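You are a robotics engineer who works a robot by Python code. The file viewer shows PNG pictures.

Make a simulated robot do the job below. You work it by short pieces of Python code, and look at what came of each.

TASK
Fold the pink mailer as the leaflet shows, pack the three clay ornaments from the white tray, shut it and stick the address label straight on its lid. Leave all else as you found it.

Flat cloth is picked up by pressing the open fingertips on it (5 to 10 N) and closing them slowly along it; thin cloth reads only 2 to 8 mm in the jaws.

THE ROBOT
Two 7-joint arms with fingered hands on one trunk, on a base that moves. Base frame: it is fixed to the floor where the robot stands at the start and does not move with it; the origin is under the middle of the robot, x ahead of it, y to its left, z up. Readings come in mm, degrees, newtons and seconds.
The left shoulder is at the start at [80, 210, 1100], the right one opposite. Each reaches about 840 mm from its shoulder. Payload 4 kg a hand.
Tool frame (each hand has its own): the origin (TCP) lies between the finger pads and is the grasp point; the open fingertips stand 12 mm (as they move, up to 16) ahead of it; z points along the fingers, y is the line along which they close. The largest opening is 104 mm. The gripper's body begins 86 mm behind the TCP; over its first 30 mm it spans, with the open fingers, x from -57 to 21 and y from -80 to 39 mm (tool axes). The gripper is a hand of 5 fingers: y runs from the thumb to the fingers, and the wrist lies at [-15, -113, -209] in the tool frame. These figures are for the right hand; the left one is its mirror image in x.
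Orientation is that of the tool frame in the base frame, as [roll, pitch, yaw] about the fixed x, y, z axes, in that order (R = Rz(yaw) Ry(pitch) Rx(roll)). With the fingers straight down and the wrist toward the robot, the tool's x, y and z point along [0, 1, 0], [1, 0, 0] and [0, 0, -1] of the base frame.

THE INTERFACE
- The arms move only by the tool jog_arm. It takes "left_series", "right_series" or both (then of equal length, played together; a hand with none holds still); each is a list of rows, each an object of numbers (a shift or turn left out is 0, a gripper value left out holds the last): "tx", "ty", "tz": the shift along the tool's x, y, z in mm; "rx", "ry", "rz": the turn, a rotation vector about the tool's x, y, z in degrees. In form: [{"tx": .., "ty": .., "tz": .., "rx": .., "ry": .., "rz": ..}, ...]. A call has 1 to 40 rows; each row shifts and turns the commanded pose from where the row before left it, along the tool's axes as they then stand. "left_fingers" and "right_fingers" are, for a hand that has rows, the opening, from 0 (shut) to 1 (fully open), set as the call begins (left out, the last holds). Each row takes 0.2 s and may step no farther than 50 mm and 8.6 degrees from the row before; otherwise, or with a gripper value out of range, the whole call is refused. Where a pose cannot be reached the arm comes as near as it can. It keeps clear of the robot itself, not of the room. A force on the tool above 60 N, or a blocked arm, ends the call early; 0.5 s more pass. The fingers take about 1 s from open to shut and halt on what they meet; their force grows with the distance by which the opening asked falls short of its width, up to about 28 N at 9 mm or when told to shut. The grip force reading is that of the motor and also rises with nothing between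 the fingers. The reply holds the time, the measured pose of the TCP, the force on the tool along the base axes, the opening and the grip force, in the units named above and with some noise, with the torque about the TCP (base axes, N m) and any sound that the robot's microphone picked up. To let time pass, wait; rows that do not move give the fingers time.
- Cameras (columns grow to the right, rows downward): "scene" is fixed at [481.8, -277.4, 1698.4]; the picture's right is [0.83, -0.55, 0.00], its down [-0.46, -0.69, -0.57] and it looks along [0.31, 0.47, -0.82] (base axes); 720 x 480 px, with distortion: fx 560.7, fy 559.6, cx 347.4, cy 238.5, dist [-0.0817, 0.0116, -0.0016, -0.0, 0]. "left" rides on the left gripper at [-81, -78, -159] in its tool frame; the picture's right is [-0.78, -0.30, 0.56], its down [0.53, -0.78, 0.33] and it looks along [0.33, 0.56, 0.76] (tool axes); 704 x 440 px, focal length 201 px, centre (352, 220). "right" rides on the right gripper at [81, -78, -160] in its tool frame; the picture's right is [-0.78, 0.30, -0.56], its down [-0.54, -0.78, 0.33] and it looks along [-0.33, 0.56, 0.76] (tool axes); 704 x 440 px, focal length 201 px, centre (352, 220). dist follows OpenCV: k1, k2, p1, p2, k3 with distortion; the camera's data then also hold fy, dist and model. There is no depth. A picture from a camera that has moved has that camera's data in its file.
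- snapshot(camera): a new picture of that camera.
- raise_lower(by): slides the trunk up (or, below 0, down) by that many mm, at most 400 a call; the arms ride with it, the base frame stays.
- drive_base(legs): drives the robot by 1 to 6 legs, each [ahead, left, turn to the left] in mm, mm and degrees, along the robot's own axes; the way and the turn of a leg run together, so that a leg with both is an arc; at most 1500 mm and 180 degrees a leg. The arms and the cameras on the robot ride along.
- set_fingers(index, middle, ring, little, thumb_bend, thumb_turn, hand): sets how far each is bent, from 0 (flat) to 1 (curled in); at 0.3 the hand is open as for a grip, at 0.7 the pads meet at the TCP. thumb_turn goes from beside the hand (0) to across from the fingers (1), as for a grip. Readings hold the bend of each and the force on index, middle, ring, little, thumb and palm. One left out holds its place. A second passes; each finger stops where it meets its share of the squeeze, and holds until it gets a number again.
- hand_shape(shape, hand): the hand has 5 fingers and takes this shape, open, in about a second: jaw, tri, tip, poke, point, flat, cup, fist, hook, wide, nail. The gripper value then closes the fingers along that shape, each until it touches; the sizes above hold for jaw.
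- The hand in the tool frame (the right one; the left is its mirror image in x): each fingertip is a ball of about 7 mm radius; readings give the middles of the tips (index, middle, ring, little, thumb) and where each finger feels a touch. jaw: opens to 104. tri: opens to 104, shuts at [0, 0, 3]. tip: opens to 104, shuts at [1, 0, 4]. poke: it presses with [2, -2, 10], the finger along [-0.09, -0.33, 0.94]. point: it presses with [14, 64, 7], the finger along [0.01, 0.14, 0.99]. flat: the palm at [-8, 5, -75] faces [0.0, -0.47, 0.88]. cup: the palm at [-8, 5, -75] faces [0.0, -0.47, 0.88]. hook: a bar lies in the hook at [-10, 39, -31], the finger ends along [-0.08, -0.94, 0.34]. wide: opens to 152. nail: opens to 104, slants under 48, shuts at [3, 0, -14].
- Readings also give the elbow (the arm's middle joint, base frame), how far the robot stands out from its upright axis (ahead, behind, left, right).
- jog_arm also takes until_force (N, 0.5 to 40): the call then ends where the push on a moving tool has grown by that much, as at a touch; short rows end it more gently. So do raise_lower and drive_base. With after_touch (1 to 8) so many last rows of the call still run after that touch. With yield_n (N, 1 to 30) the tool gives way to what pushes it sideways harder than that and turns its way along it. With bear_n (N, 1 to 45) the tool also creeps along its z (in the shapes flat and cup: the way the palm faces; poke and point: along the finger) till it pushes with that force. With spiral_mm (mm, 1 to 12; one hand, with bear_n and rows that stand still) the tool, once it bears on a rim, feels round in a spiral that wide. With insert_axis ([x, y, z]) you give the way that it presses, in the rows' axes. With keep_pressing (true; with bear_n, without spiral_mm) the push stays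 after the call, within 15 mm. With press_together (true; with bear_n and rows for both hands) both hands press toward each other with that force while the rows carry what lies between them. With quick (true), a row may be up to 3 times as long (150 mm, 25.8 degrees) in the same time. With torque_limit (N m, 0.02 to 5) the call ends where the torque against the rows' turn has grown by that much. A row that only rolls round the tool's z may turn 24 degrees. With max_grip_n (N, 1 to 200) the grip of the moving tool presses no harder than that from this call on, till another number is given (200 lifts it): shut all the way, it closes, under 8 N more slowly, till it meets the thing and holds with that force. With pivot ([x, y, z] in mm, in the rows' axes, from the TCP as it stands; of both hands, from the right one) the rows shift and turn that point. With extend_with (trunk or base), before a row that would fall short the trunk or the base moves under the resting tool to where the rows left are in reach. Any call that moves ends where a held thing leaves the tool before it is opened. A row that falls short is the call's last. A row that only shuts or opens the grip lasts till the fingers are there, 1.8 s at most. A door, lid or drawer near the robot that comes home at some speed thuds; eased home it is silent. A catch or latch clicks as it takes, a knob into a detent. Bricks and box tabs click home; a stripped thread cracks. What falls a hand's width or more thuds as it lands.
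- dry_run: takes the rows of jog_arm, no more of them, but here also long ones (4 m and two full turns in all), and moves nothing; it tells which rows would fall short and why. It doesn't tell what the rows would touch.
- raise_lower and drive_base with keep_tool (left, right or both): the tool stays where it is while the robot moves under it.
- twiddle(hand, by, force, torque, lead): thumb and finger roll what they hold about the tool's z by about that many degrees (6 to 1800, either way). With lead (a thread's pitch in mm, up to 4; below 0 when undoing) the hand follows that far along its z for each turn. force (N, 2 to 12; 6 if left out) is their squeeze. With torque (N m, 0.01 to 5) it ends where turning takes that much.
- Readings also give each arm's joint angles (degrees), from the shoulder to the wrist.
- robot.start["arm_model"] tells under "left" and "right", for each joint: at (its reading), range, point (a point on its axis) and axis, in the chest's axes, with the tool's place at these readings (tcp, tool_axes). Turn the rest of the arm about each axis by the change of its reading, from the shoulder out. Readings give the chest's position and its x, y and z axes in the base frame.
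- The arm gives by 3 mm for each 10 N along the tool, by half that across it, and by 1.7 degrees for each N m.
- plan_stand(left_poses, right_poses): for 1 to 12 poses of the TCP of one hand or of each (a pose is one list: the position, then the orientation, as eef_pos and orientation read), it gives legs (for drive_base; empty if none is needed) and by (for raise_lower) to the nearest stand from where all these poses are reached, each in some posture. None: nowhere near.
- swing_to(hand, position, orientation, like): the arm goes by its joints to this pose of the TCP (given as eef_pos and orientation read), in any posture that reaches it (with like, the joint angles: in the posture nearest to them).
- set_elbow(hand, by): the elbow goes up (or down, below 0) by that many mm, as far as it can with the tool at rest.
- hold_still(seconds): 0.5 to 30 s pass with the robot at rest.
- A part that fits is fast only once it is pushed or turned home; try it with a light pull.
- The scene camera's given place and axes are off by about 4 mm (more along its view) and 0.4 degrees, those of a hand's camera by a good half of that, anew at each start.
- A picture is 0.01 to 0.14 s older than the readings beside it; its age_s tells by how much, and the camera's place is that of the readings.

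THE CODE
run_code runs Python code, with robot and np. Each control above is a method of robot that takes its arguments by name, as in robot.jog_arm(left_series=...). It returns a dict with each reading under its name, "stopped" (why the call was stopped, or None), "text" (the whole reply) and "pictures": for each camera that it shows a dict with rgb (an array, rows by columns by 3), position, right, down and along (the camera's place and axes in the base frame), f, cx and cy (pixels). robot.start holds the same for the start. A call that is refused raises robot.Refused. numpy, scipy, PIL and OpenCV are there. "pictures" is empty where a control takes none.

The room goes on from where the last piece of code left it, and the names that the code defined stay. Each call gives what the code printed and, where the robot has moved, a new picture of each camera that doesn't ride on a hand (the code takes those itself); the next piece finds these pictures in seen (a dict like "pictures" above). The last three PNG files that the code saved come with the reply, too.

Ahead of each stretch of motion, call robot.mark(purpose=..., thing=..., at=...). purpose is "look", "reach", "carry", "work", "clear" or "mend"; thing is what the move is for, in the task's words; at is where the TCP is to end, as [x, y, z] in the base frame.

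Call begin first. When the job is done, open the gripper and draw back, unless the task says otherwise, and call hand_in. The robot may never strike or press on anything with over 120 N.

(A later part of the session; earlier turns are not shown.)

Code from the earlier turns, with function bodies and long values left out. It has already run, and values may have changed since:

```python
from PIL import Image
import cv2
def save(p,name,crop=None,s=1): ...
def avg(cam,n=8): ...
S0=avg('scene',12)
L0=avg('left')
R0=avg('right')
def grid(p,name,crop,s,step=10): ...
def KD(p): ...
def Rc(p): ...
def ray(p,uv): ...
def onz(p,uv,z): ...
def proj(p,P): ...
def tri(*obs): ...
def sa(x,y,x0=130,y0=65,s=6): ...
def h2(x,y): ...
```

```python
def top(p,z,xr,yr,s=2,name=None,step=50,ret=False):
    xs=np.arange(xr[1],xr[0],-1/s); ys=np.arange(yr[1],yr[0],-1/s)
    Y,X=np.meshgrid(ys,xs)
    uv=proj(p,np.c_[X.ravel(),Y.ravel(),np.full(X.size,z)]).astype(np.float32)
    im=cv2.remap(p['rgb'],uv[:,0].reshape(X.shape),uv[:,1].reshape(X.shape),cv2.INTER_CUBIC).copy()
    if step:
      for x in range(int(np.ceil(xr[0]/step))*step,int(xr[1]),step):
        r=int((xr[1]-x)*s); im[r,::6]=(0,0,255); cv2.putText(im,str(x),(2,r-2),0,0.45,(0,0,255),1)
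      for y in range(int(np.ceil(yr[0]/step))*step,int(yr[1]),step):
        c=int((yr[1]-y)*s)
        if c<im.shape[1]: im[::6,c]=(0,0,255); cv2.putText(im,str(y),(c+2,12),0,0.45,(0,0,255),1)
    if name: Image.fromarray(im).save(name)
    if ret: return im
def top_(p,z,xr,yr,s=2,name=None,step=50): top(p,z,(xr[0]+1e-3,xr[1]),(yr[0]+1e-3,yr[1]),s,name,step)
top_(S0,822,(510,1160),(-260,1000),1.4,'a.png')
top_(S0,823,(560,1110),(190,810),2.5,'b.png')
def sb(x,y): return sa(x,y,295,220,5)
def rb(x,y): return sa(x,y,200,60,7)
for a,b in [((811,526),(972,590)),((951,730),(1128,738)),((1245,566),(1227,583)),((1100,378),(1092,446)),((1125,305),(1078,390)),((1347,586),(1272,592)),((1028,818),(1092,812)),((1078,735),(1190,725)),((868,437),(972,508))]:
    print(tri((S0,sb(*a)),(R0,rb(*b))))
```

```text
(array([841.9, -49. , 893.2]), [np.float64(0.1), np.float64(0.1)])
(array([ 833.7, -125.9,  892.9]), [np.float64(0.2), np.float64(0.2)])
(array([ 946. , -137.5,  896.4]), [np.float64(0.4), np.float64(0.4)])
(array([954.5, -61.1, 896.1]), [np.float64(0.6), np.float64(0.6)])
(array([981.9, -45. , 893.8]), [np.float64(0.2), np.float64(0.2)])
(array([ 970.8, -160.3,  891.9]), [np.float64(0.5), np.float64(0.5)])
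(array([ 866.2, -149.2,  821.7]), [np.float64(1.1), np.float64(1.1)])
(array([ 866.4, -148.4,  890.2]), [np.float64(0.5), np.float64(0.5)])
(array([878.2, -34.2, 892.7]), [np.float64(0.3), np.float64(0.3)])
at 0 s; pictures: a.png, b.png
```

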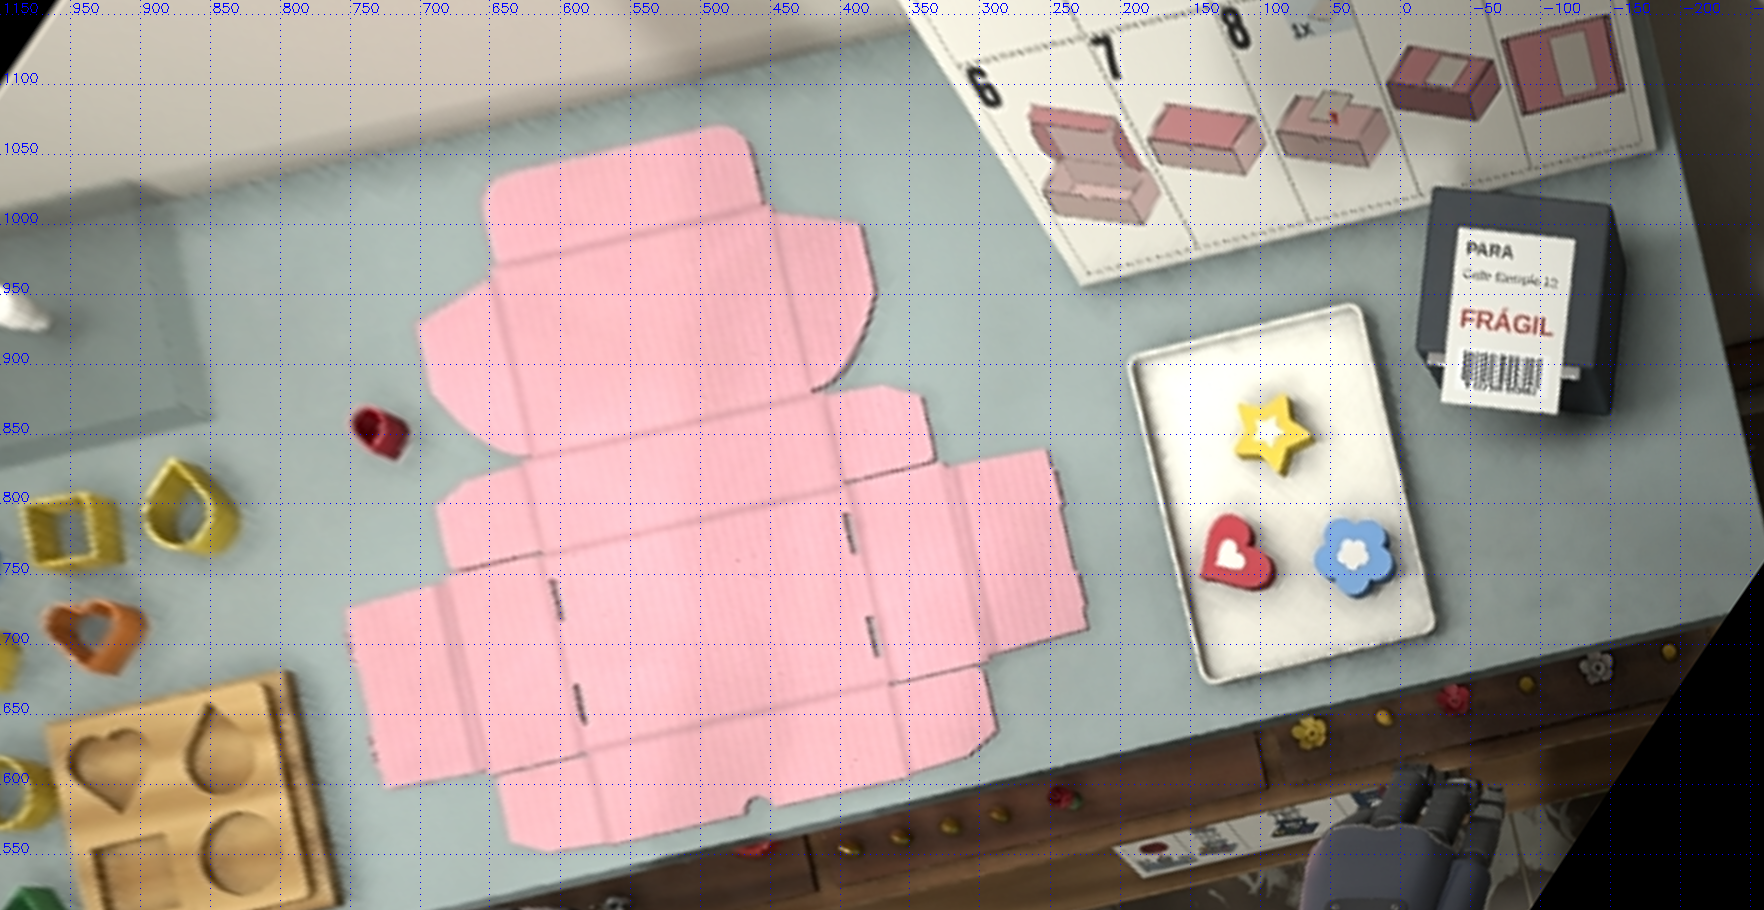

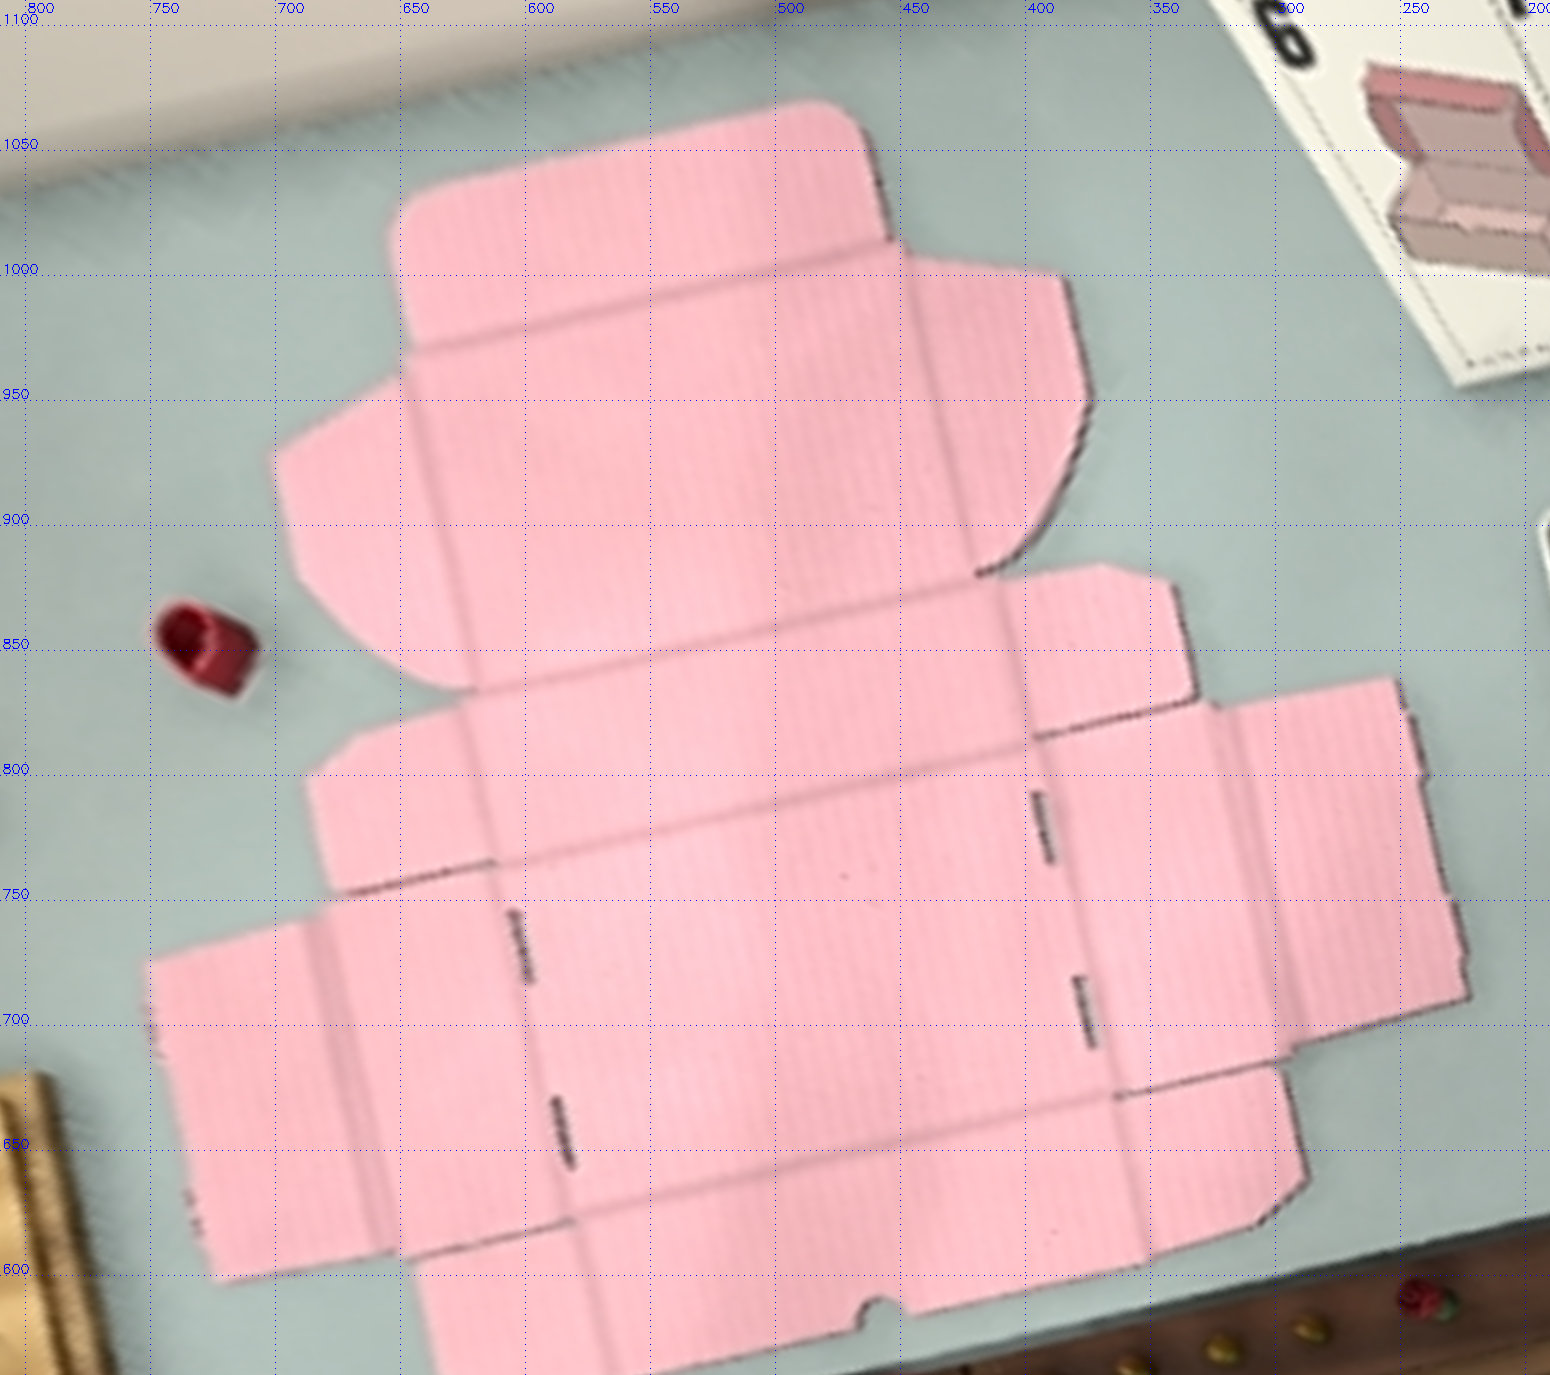

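```python
from scipy.spatial.transform import Rotation as Rot
def Rz(a): return Rot.from_euler('z',a,degrees=True).as_matrix()
def Rx(a): return Rot.from_euler('x',a,degrees=True).as_matrix()
def Ry(a): return Rot.from_euler('y',a,degrees=True).as_matrix()
class Fr:
    def __init__(s,o,a): s.o=np.array(o,float); s.a=a; s.R=Rz(a)
    def w(s,p): return np.array(p,float)@s.R.T+s.o
    def l(s,P): return (np.array(P,float)-s.o)@s.R
B=Fr([718,488,821],12.8)
def topf(p,F,z,ur,vr,s=2,name=None,step=50,ret=False):
    us=np.arange(ur[1],ur[0],-1/s); vs=np.arange(vr[1],vr[0],-1/s)
    V,U=np.meshgrid(vs,us)
    uv=proj(p,F.w(np.c_[U.ravel(),V.ravel(),np.full(U.size,z)])).astype(np.float32)
    im=cv2.remap(p['rgb'],uv[:,0].reshape(U.shape),uv[:,1].reshape(U.shape),cv2.INTER_CUBIC).copy()
    if step:
      for x in range(int(np.ceil(ur[0]/step))*step,int(ur[1]),step):
        r=int((ur[1]-x)*s)
        if r<im.shape[0]: im[r,::6]=(0,0,255); cv2.putText(im,str(x),(2,r-2),0,0.45,(0,0,255),1)
      for y in range(int(np.ceil(vr[0]/step))*step,int(vr[1]),step):
        c=int((vr[1]-y)*s)
        if c<im.shape[1]: im[::6,c]=(0,0,255); cv2.putText(im,str(y),(c+2,12),0,0.45,(0,0,255),1)
    if name: Image.fromarray(im).save(name)
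    if ret: return im
topf(S0,B,2,(-180,400),(-300,300),2.5,'a.png')
topf(R0,B,2,(-180,400),(-300,300),2.5,'b.png')
topf(L0,B,2,(-180,400),(-300,300),2.5,'c.png')
```

```text
at 0 s; pictures: a.png, b.png, c.png
```

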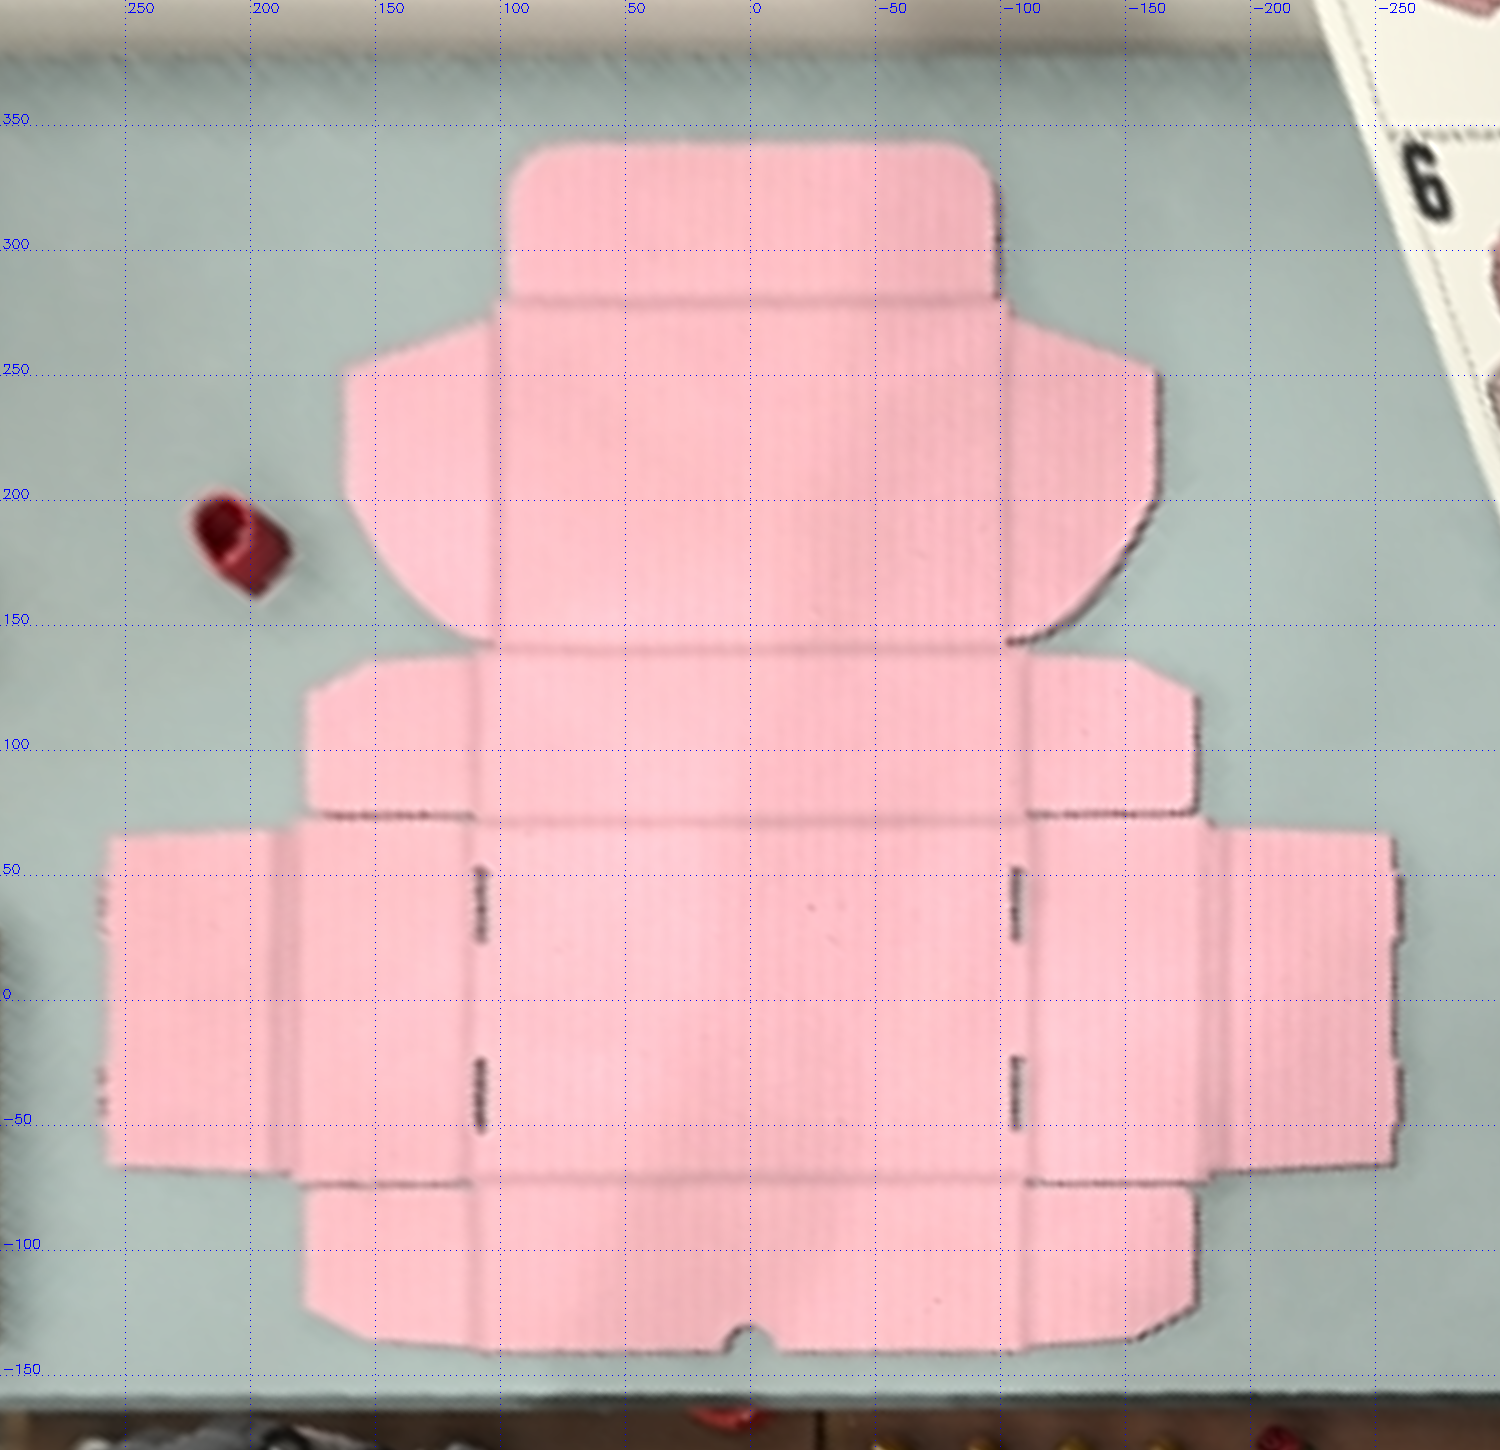

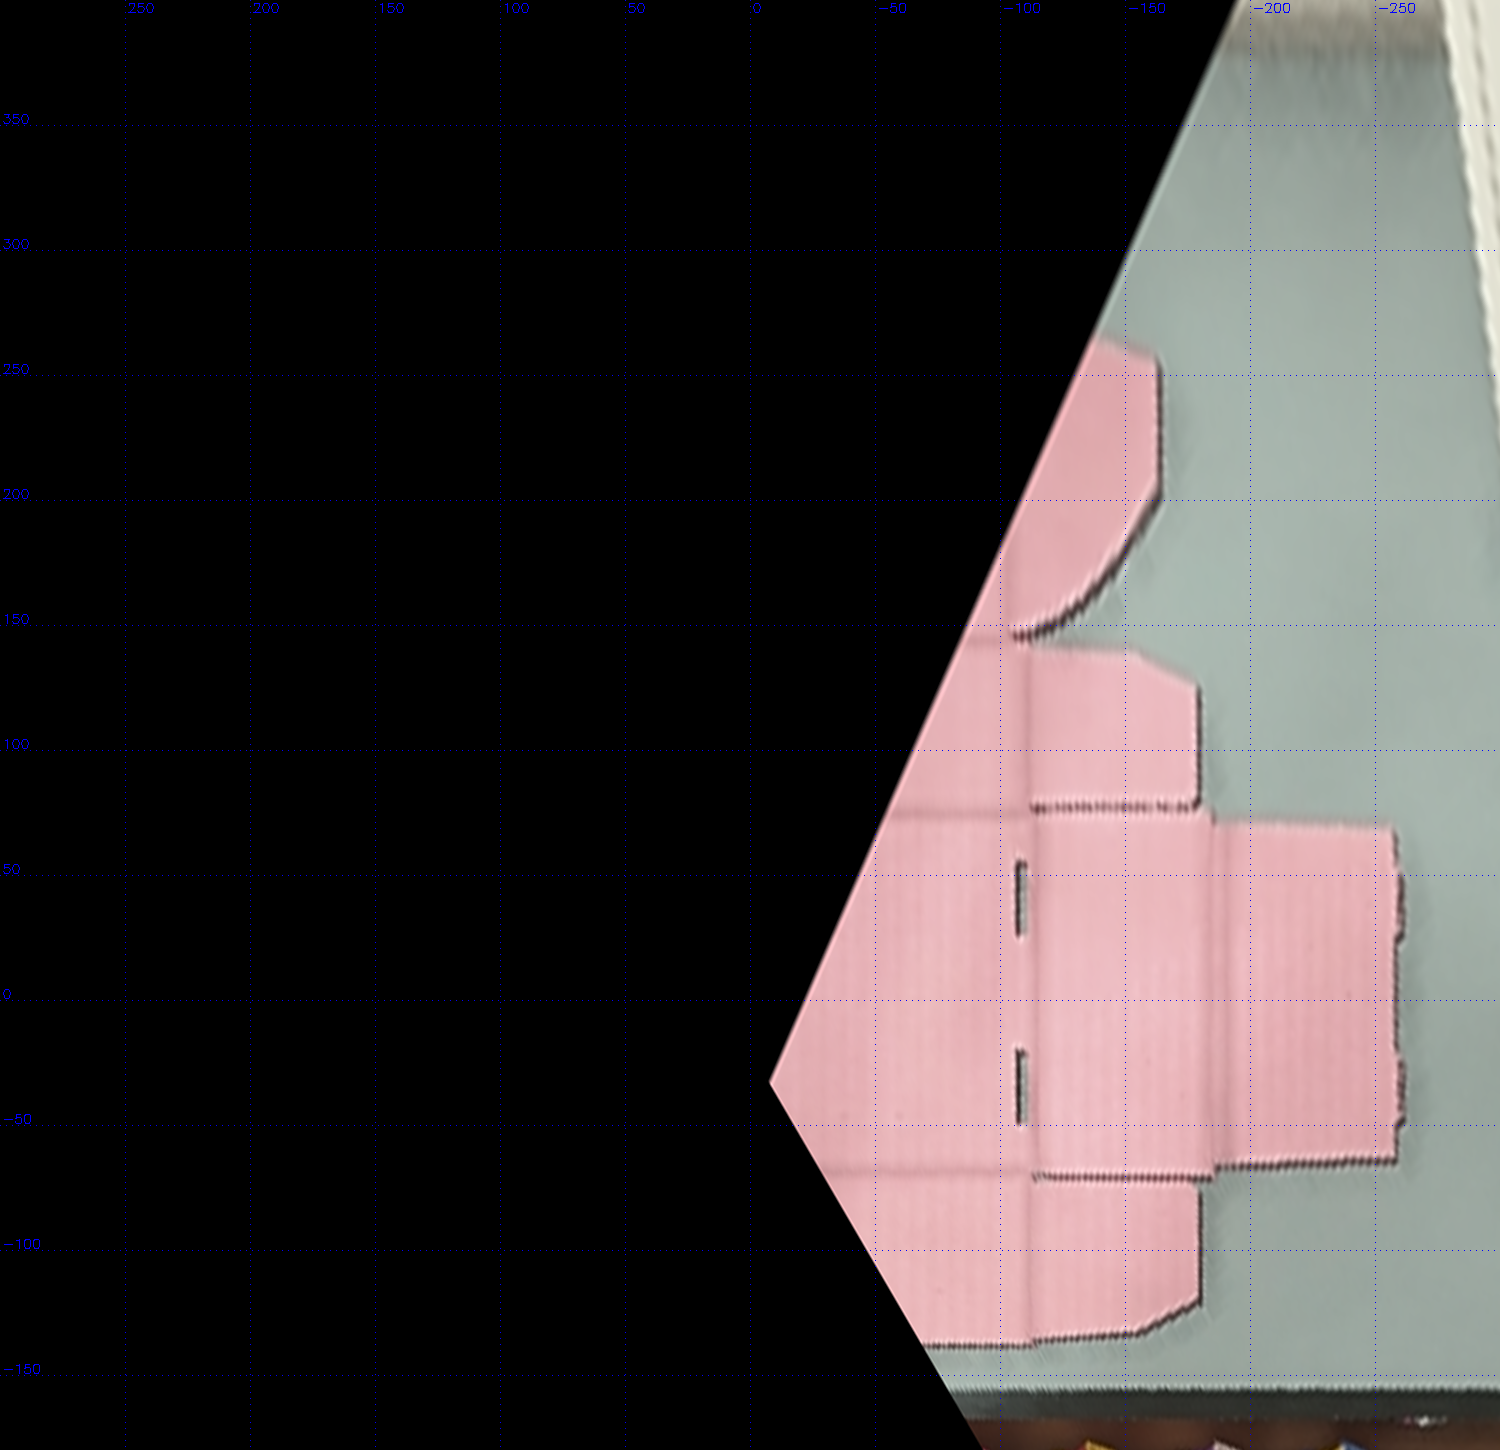

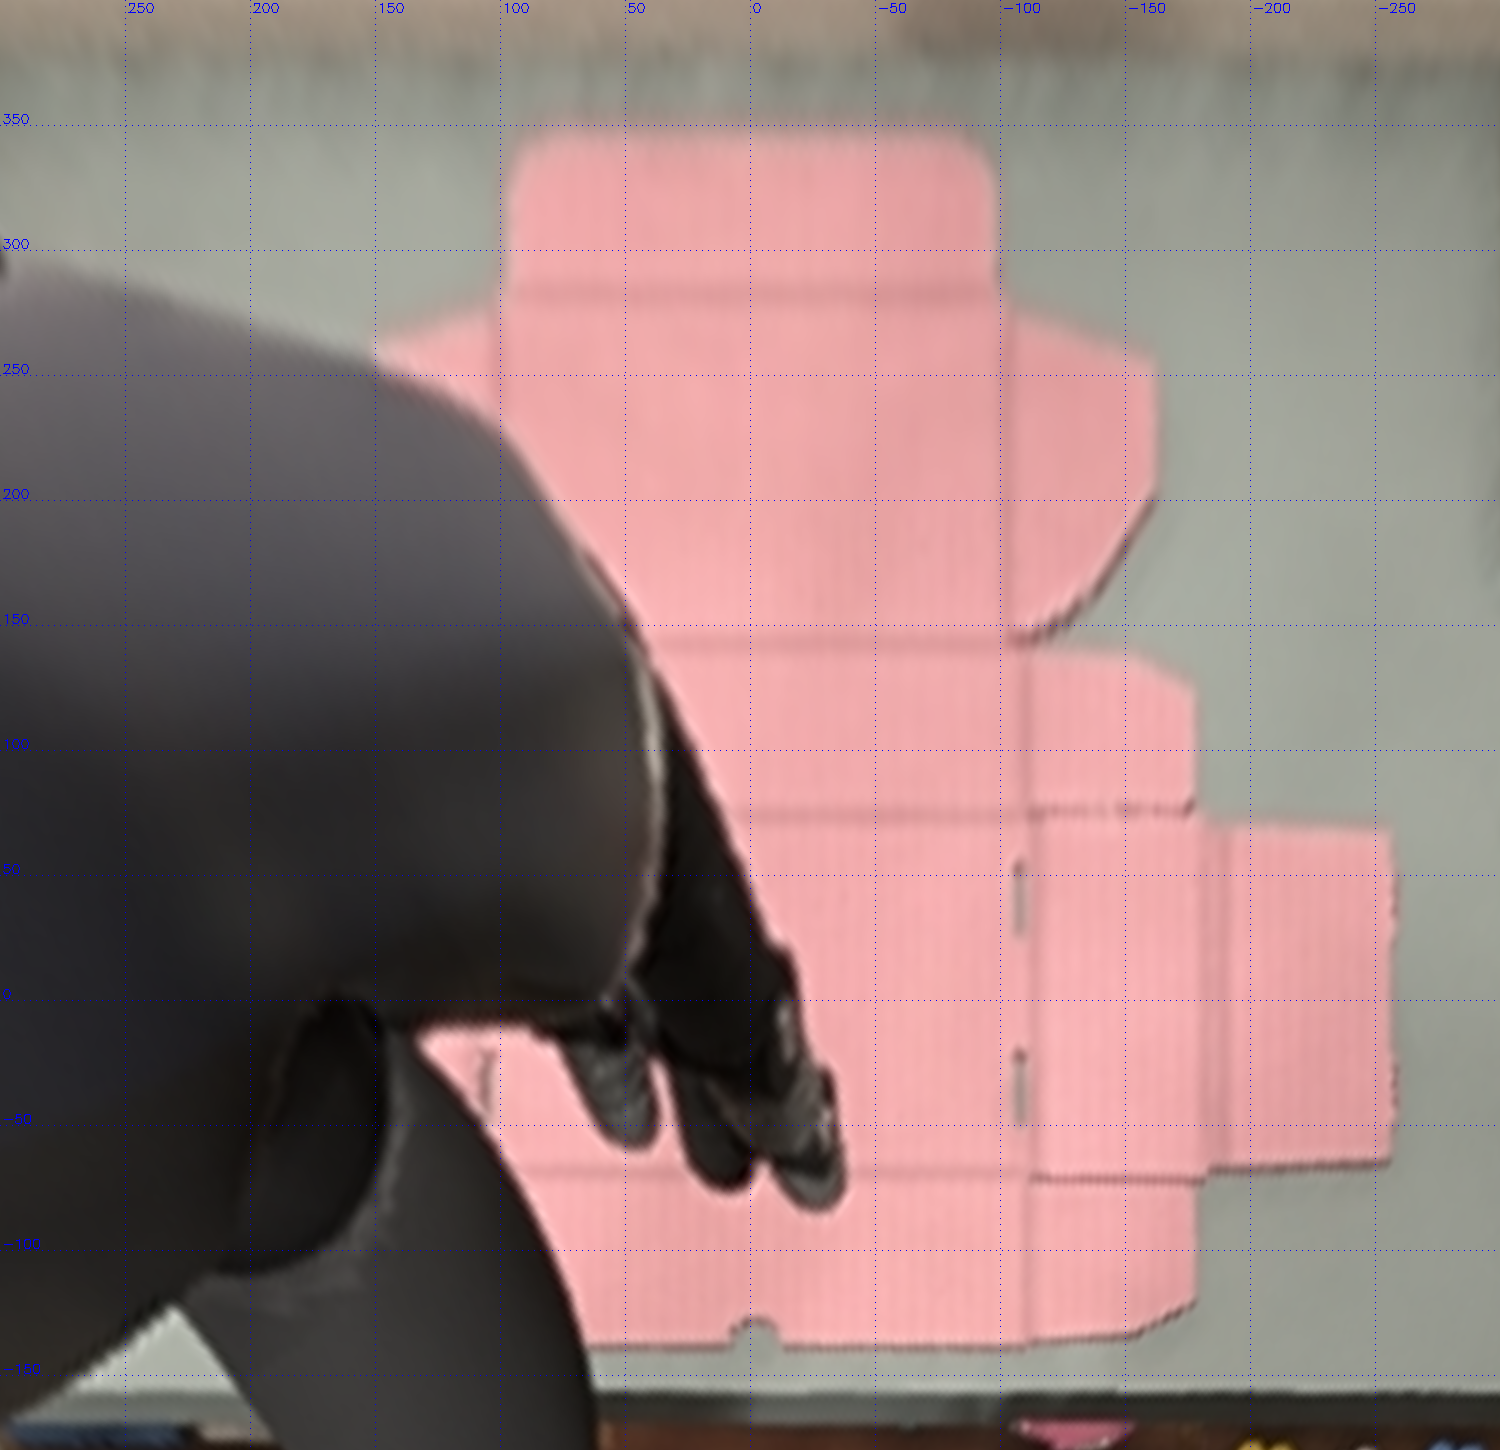

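```python
src=np.float32([[474,64],[707,193],[594,339],[406,207]])
K,D=KD(S0)
W,H=1600,1000
su=cv2.undistortPoints(src.reshape(-1,1,2),K,D).reshape(-1,2).astype(np.float32)
# leaflet 3D corners
for a,b in [((707,193),h2(878,117)),((406,207),h2(515,131))]:
    X,e=tri((S0,a),(R0,b)); print(X,B.l(X),e)
P1=tri((S0,(707,193)),(R0,h2(878,117)))[0]; P0=tri((S0,(406,207)),(R0,h2(515,131)))[0]
P2=onz(S0,(594,339),P0[2]); print(B.l(P2))
ex=P2-P0; ey=P1-P2; print(np.linalg.norm(ex),np.linalg.norm(ey))
s=3
a,b=np.meshgrid(np.arange(int(np.linalg.norm(ex)*s))/s,np.arange(int(np.linalg.norm(ey)*s))[::-1]/s)
P=P0+a.reshape(-1,1)*ex/np.linalg.norm(ex)+b.reshape(-1,1)*ey/np.linalg.norm(ey)
uv=proj(S0,P).astype(np.float32)
im=cv2.remap(S0['rgb'],uv[:,0].reshape(a.shape),uv[:,1].reshape(a.shape),cv2.INTER_CUBIC)
Image.fromarray(im).save('a.png')
def gam(im,g=0.6): return (255*(im/255.)**g).astype(np.uint8)
save(gam(R0['rgb']),'b.png',(300,170,480,350),7)
save(gam(S0['rgb']),'c.png',(0,130,150,250),8)
```

```text
[1199.3 -149.3 1083.2] [ 328.1 -728.1  262.2] [np.float64(1.4), np.float64(1.4)]
[949.9 220.8 833.1] [ 166.9 -311.9   12.1] [np.float64(1.1), np.float64(1.1)]
[ 171.  -728.5   12.1]
416.5843793927669 295.3843488509463
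at 0 s; pictures: a.png, b.png, c.png
```

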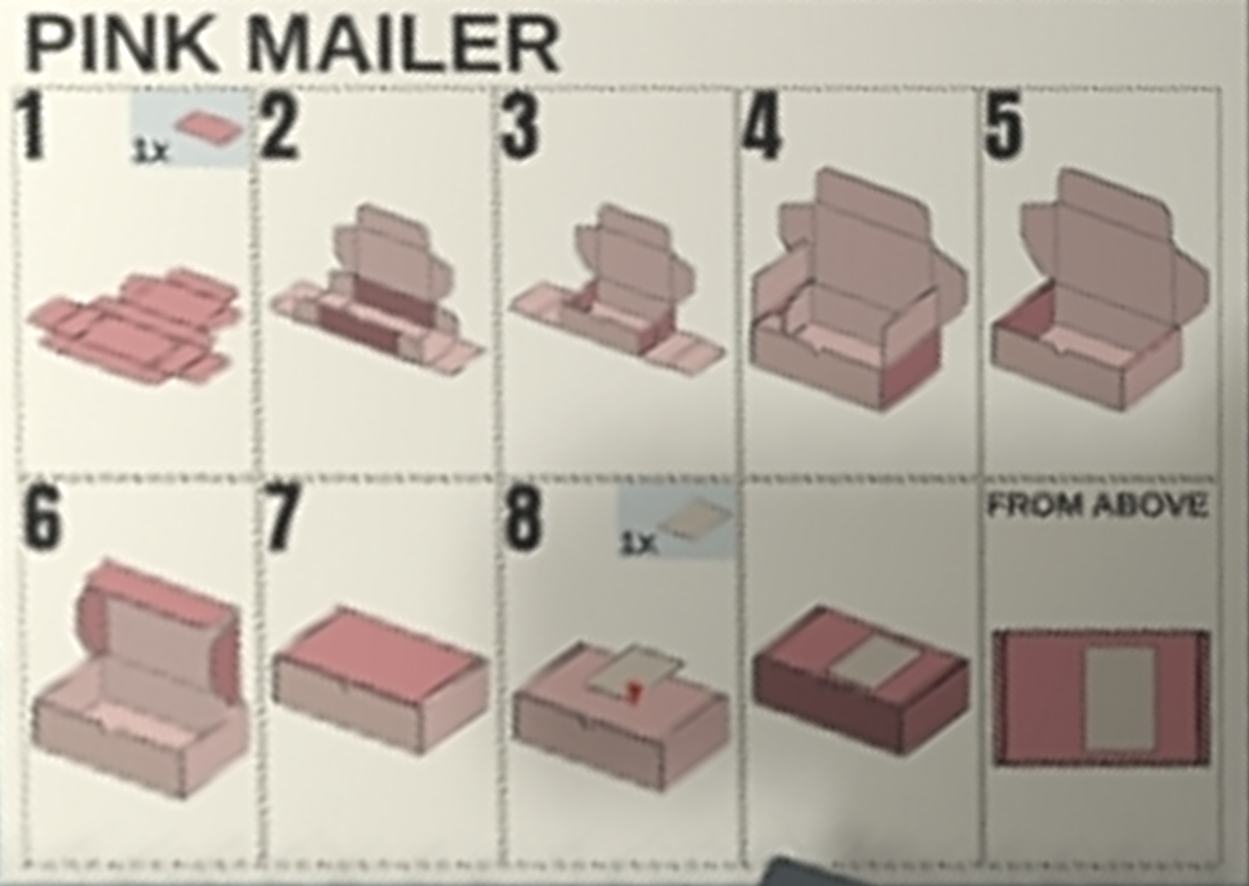

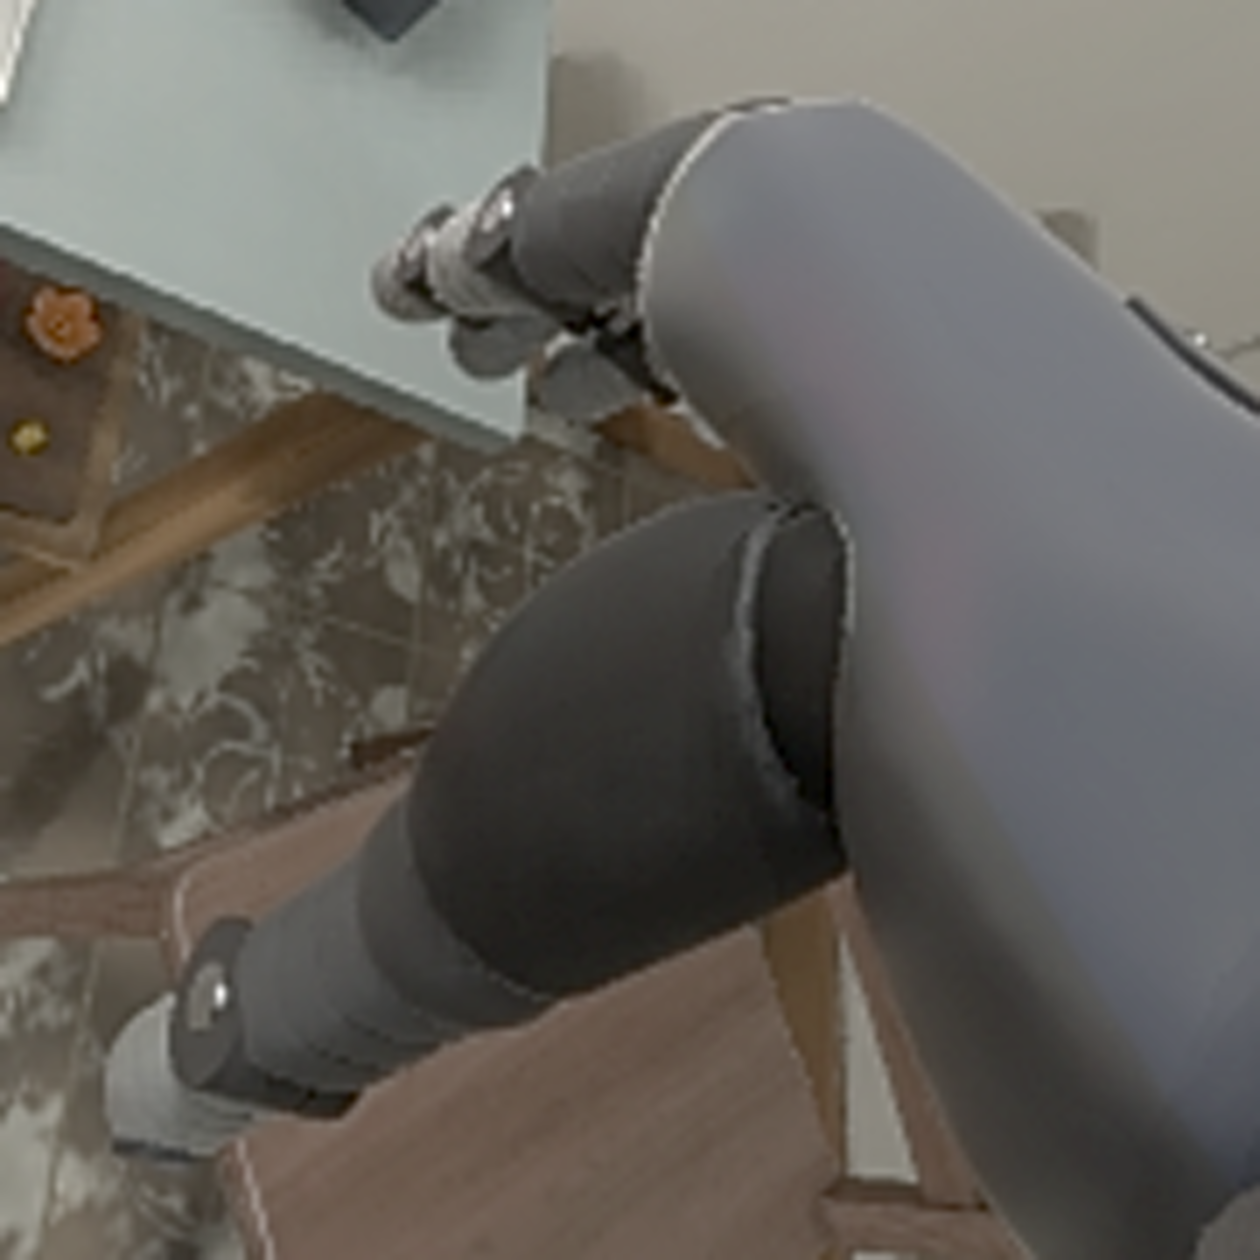

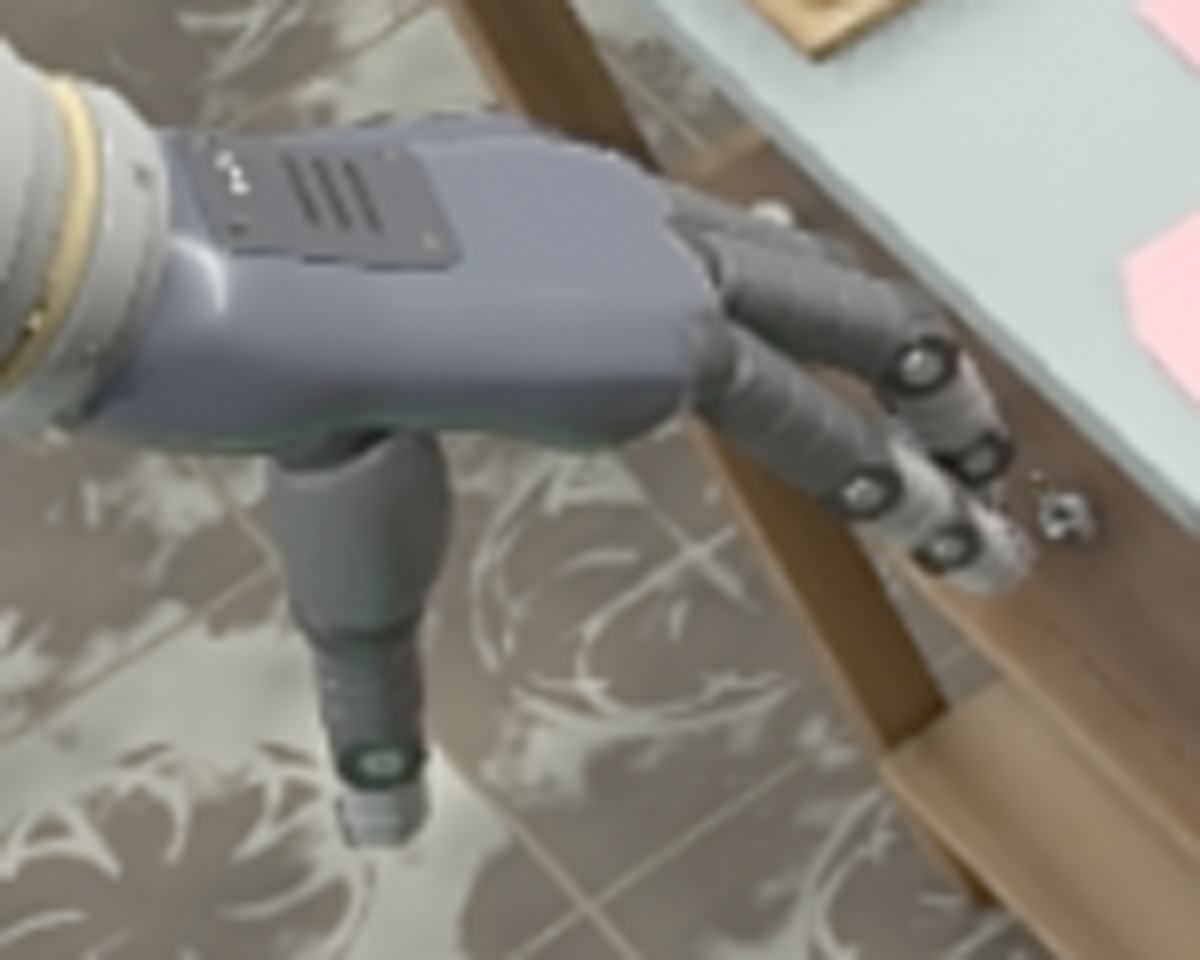

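```python
from scipy.optimize import least_squares
def E2R(e): return Rot.from_euler('xyz',e,degrees=True).as_matrix()
def R2E(R): return Rot.from_matrix(R).as_euler('xyz',degrees=True)
st=robot.start
def tool(h,r): return np.array(r[h+'_eef_pos'],float),E2R(r[h+'_orientation'])
def ontool(p,uv,h,r,x):
    o,d=ray(p,uv); P,R=tool(h,r); o=R.T@(o-P); d=R.T@d
    return o+d*(x-o[0])/d[0]
for n,uv,x in [('PIP',(865,490),-16),('DIP',(948,547),-14),('MCP',(715,355),-18),('tip',(995,555),-6),('thIP',(380,762),-9),('thtip',(385,815),0),('thMCP',(370,620),-5),('thbase',(360,460),-5),('mPIP',(920,366),2),('mDIP',(980,457),3)]:
    print(n,ontool(S0,sa(*uv,0,130,8),'left',st,x))
for n,uv,x in [('PIP',(497,215),16),('DIP',(425,245),14),('thIP',(210,995),9),('nail a',(115,1143),0),('nail b',(200,1160),0),('knuck',(850,100),18),('knuck',(650,250),21),('palm',(750,480),18),('flange',(1260,410),0)]:
    print(n,ontool(R0,sa(*uv,300,170,7),'right',st,x))
AM=st['arm_model']
def fk(h,q,full=False):
    m=AM[h]; R=np.eye(3); t=np.zeros(3); pts=[]
    for i in range(7):
        p=np.array(m['point'][i]); a=np.array(m['axis'][i]); a=a/np.linalg.norm(a)
        pts.append(R@p+t)
        Ri=Rot.from_rotvec(a*np.radians(q[i]-m['at'][i])).as_matrix()
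        t=R@(p-Ri@p)+t; R=R@Ri
    P=R@np.array(m['tcp'])+t; T=R@np.array(m['tool_axes']).T
    return (P,T,np.array(pts)) if full else (P,T)
for h in ('left','right'):
    P,T,pts=fk(h,AM[h]['at'],True); print(P+st['chest position'],T); print(((pts-P)@T))
print(robot.plan_stand(left_poses=[list(B.w([0,50,20]))+[180,0,102.8]],right_poses=[list(B.w([110,-180,20]))+[180,0,102.8]]))
```

```text
PIP [-16.   42.1 -38.1]
DIP [-14.   50.5 -13.5]
MCP [-18.   30.5 -84.9]
tip [-6.  57.6  2.1]
thIP [ -9.  -56.5 -19.8]
thtip [  0.  -62.8   2.5]
thMCP [ -5.  -44.2 -48.9]
thbase [ -5.  -30.3 -84.1]
mPIP [  2.   61.2 -43.4]
mDIP [  3.   63.6 -14.5]
PIP [ 16.   39.4 -38. ]
DIP [ 14.   47.4 -16.1]
thIP [  9.  -54.7 -20.2]
nail a [  0. -68.   8.]
nail b [  0.  -67.8 -12.6]
knuck [ 18.   18.  -97.3]
knuck [ 21.    8.  -78.6]
palm [ 18.  -20.4 -93.3]
flange [   0.   -12.3 -119.9]
[ 432.9  365.9 1033.7] [[-0.  1.  0.]
 [ 1.  0.  0.]
 [ 0.  0. -1.]]
[[-154.6 -351.2 -137.7]
 [-154.6 -351.3  -67.7]
 [ -79.7 -312.8  -36. ]
 [  94.5 -235.    54.1]
 [  58.1 -204.   -31.6]
 [  14.9 -113.5 -209.2]
 [  15.   -71.4 -153.3]]
[ 499.6  -89.1 1076.3] [[ 0.  1.  0.]
 [ 1.  0.  0.]
 [ 0.  0. -1.]]
[[-119.7 -418.   -94.7]
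 [-119.7 -418.1  -24.7]
 [ -56.1 -356.7   -8.1]
 [  97.5 -223.    47.3]
 [  52.3 -197.9  -36.1]
 [ -15.  -113.5 -209.2]
 [ -15.   -71.3 -153.3]]
{'stopped': None, 'text': 'legs: [[300.0, 225.0, 0.0]]\nby: 0.0', 'legs': [[300.0, 225.0, 0.0]], 'by': 0.0, 'pictures': {}}
at 0 s; pictures: scene
```

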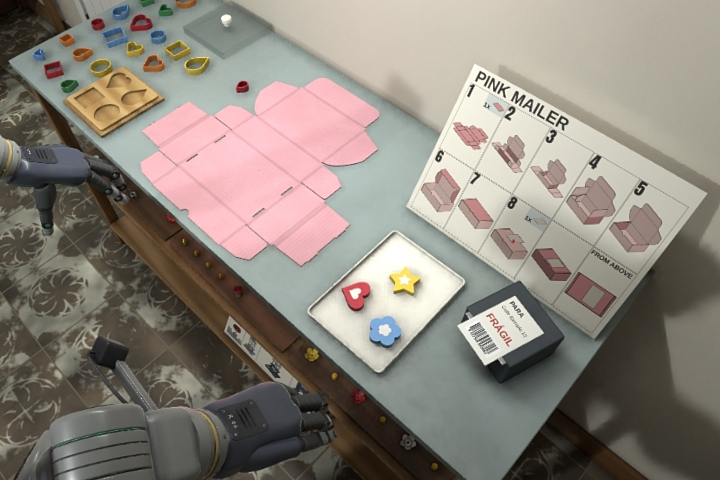

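```python
for a,b,c in [((228,317),(163,364),(803,539)),((312,354),(423,356),(880,368))]:
    X,e=tri((S0,a),(R0,h2(*b))); print(B.l(X),e)
for uv in [(280,693),(400,727),(415,800),(30,790)]:
    print([onz(R0,h2(*uv),z) for z in (200,300)])
for uv in [(1290,592),(1140,635),(1125,750)]:
    print([onz(L0,h2(*uv),z) for z in (200,300)])
def ik1(h,P,T,q0,w=0.0,qn=None):
    rg=np.array(AM[h]['range']); q=np.clip(np.array(q0,float),rg[:,0],rg[:,1]); m=AM[h]
    for it in range(60):
        R=np.eye(3); t=np.zeros(3); pts=[]; ax=[]
        for i in range(7):
            p=np.array(m['point'][i]); a=np.array(m['axis'][i]); a=a/np.linalg.norm(a)
            pts.append(R@p+t); ax.append(R@a)
            Ri=cv2.Rodrigues(a*np.radians(q[i]-m['at'][i]))[0]
            t=R@(p-Ri@p)+t; R=R@Ri
        p=R@np.array(m['tcp'])+t; Tc=R@np.array(m['tool_axes']).T
        e=np.r_[P-p,200*cv2.Rodrigues(T@Tc.T)[0].ravel()]
        J=np.array([np.r_[np.cross(ax[i],p-pts[i]),200*ax[i]] for i in range(7)]).T
        Ji=J.T@np.linalg.inv(J@J.T+25*np.eye(6))
        mid=rg.mean(1); half=(rg[:,1]-rg[:,0])/2
        g=-w*((q-mid)/half)**5*(it<45)
        dq=np.degrees(Ji@e)+(np.eye(7)-Ji@J)@g
        dq*=min(1,20/np.abs(dq).max()); q=np.clip(q+dq,rg[:,0],rg[:,1])
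        if np.linalg.norm(e)<0.3 and (w==0 or it>45): break
    return q,np.linalg.norm(e),np.array(pts)
def zy(z,y):
    z=np.array(z,float);z/=np.linalg.norm(z);y=np.array(y,float);y-=z*(y@z);y/=np.linalg.norm(y)
    return np.c_[np.cross(y,z),y,z]
DOWN=zy([0,0,-1],[1,0,0])
def chk(h,tip,T,loc,stand,q0=None):
    P=np.array(tip)-T@np.array(loc)-np.array(stand)
    q0=q0 if q0 is not None else ([30,40,-30,90,30,-60,0] if h=='left' else [-30,40,30,90,-30,-60,0])
    q,e,pts=ik1(h,P,T,q0,30)
    return q.round(0),round(e,1),(pts[3]+stand).round(0),(pts[5]+stand).round(0)
for stand in [(-490,0,280),(-490,-60,200),(-520,-60,200)]:
    print(stand)
    for yaw in (90,70):
      T=Rz(yaw)@Ry(20+24)@zy([1,0,0],[0,0,-1])
      print(' scoop',yaw,chk('right',(125,-185,7),T,(6,57,3),stand))
    T=Rz(90)@DOWN; print(' thumb side',chk('right',(0,-265,7),T,(0,-25,-10),stand))
    T=Rz(-90)@DOWN; print(' index side',chk('right',(0,-265,7),T,(0,25,-10),stand))
    T=DOWN; print(' thumb front',chk('right',(-145,-50,7),T,(0,-25,-10),stand))
    T=DOWN; print(' hold',chk('left',(10,0,7),T,(0,57,3),stand))
    T=Rz(-30)@Ry(-30)@DOWN; print(' hold low',chk('left',(10,0,7),T,(0,57,3),stand))
```

```text
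[-157.4  -59.  -328.7] [np.float64(10.0), np.float64(10.0)]
[-129.7 -336.5 -121.6] [np.float64(18.8), np.float64(18.8)]
[array([259.2,  89.7, 200. ]), array([275. ,  80.2, 300. ])]
[array([ 260.1, -102.2,  200. ]), array([275.8, -93.2, 300. ])]
[array([ 172.4, -189.1,  200. ]), array([ 196.6, -171.7,  300. ])]
[array([100.4, 252.6, 200. ]), array([131.5, 227.3, 300. ])]
[array([256.3, -63. , 200. ]), array([266.3, -27.8, 300. ])]
[array([263. , 123.2, 200. ]), array([272.3, 139.6, 300. ])]
[array([136.3, 243.3, 200. ]), array([158.4, 247.5, 300. ])]
(-490, 0, 280)
 scoop 90 (array([-26.,  90.,  91.,  54., -83., -93.,  62.]), np.float64(0.0), array([-152.,  -62.,  281.]), array([ 104., -219.,  277.]))
 scoop 70 (array([-29.,  89.,  90.,  58., -81., -91.,  81.]), np.float64(0.0), array([-160.,  -48.,  278.]), array([  93., -210.,  277.]))
 thumb side (array([ 55.,  69., -78.,  74., 102., -85., -74.]), np.float64(0.0), array([-267., -451.,  170.]), array([  15., -353.,  206.]))
 index side (array([-55.,  67.,  80.,  86., -99., -80.,  64.]), np.float64(0.0), array([-271.,   25.,  160.]), array([ -15., -127.,  206.]))
 thumb front (array([ -58.,   10.,   21.,  125.,  -26., -102.,   24.]), np.float64(0.0), array([-399., -177.,  -18.]), array([-234.,  -65.,  206.]))
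 hold (array([ -24.,   26.,  -17.,  107.,  -16., -103.,   33.]), np.float64(0.0), array([-304.,  167.,    3.]), array([-161.,   15.,  219.]))
 hold low (array([ 28.,  -9., -41., 116.,  18., -46., -25.]), np.float64(0.0), array([-474.,  191.,  -13.]), array([-202.,  140.,  106.]))
(-490, -60, 200)
 scoop 90 (array([-31.,  99.,  89.,  51., -88., -99.,  71.]), np.float64(0.0), array([-170., -100.,  246.]), array([ 104., -219.,  277.]))
 scoop 70 (array([-34.,  98.,  87.,  54., -86., -97.,  91.]), np.float64(0.0), array([-179.,  -87.,  242.]), array([  93., -210.,  277.]))
 thumb side (array([ 49.,  77., -73.,  80., 106., -86., -60.]), np.float64(0.0), array([-234., -503.,  128.]), array([  15., -353.,  206.]))
 index side (array([ -60.,   78.,   75.,   83., -111.,  -89.,   66.]), np.float64(0.0), array([-282.,   -9.,  135.]), array([ -15., -127.,  206.]))
 thumb front (array([-91.,  45.,  52., 118., -57., -99.,   4.]), np.float64(0.0), array([-433.,  -67.,  -19.]), array([-234.,  -65.,  206.]))
 hold (array([ 30.,  94., -88., 116.,  57., -88.,  86.]), np.float64(0.0), array([-164.,  316.,  220.]), array([-161.,   15.,  219.]))
 hold low (array([ 36.,   3., -39., 127.,  28., -67., -21.]), np.float64(0.0), array([-421.,  158., -100.]), array([-202.,  140.,  106.]))
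(-520, -60, 200)
 scoop 90 (array([ -25.,   97.,   86.,   38.,  -83., -100.,   78.]), np.float64(0.0), array([-180., -130.,  237.]), array([ 104., -219.,  277.]))
 scoop 70 (array([-28.,  97.,  85.,  42., -82., -97.,  96.]), np.float64(0.0), array([-189., -115.,  234.]), array([  93., -210.,  277.]))
 thumb side (array([ 44.,  78., -71.,  71., 106., -87., -63.]), np.float64(0.0), array([-244., -487.,  131.]), array([  15., -353.,  206.]))
 index side (array([ -55.,   79.,   74.,   75., -110.,  -90.,   69.]), np.float64(0.0), array([-288.,  -21.,  137.]), array([ -15., -127.,  206.]))
 thumb front (array([-89.,  51.,  57., 114., -58., -93.,  -1.]), np.float64(0.0), array([-455.,  -44.,    4.]), array([-234.,  -65.,  206.]))
 hold (array([ 30.,  92., -87., 110.,  56., -86.,  81.]), np.float64(0.0), array([-192.,  314.,  209.]), array([-161.,   15.,  219.]))
 hold low (array([ 36.,  10., -41., 121.,  29., -65., -17.]), np.float64(0.0), array([-420.,  181.,  -97.]), array([-202.,  140.,  106.]))
at 0 s; pictures: none, as the robot has not moved
```

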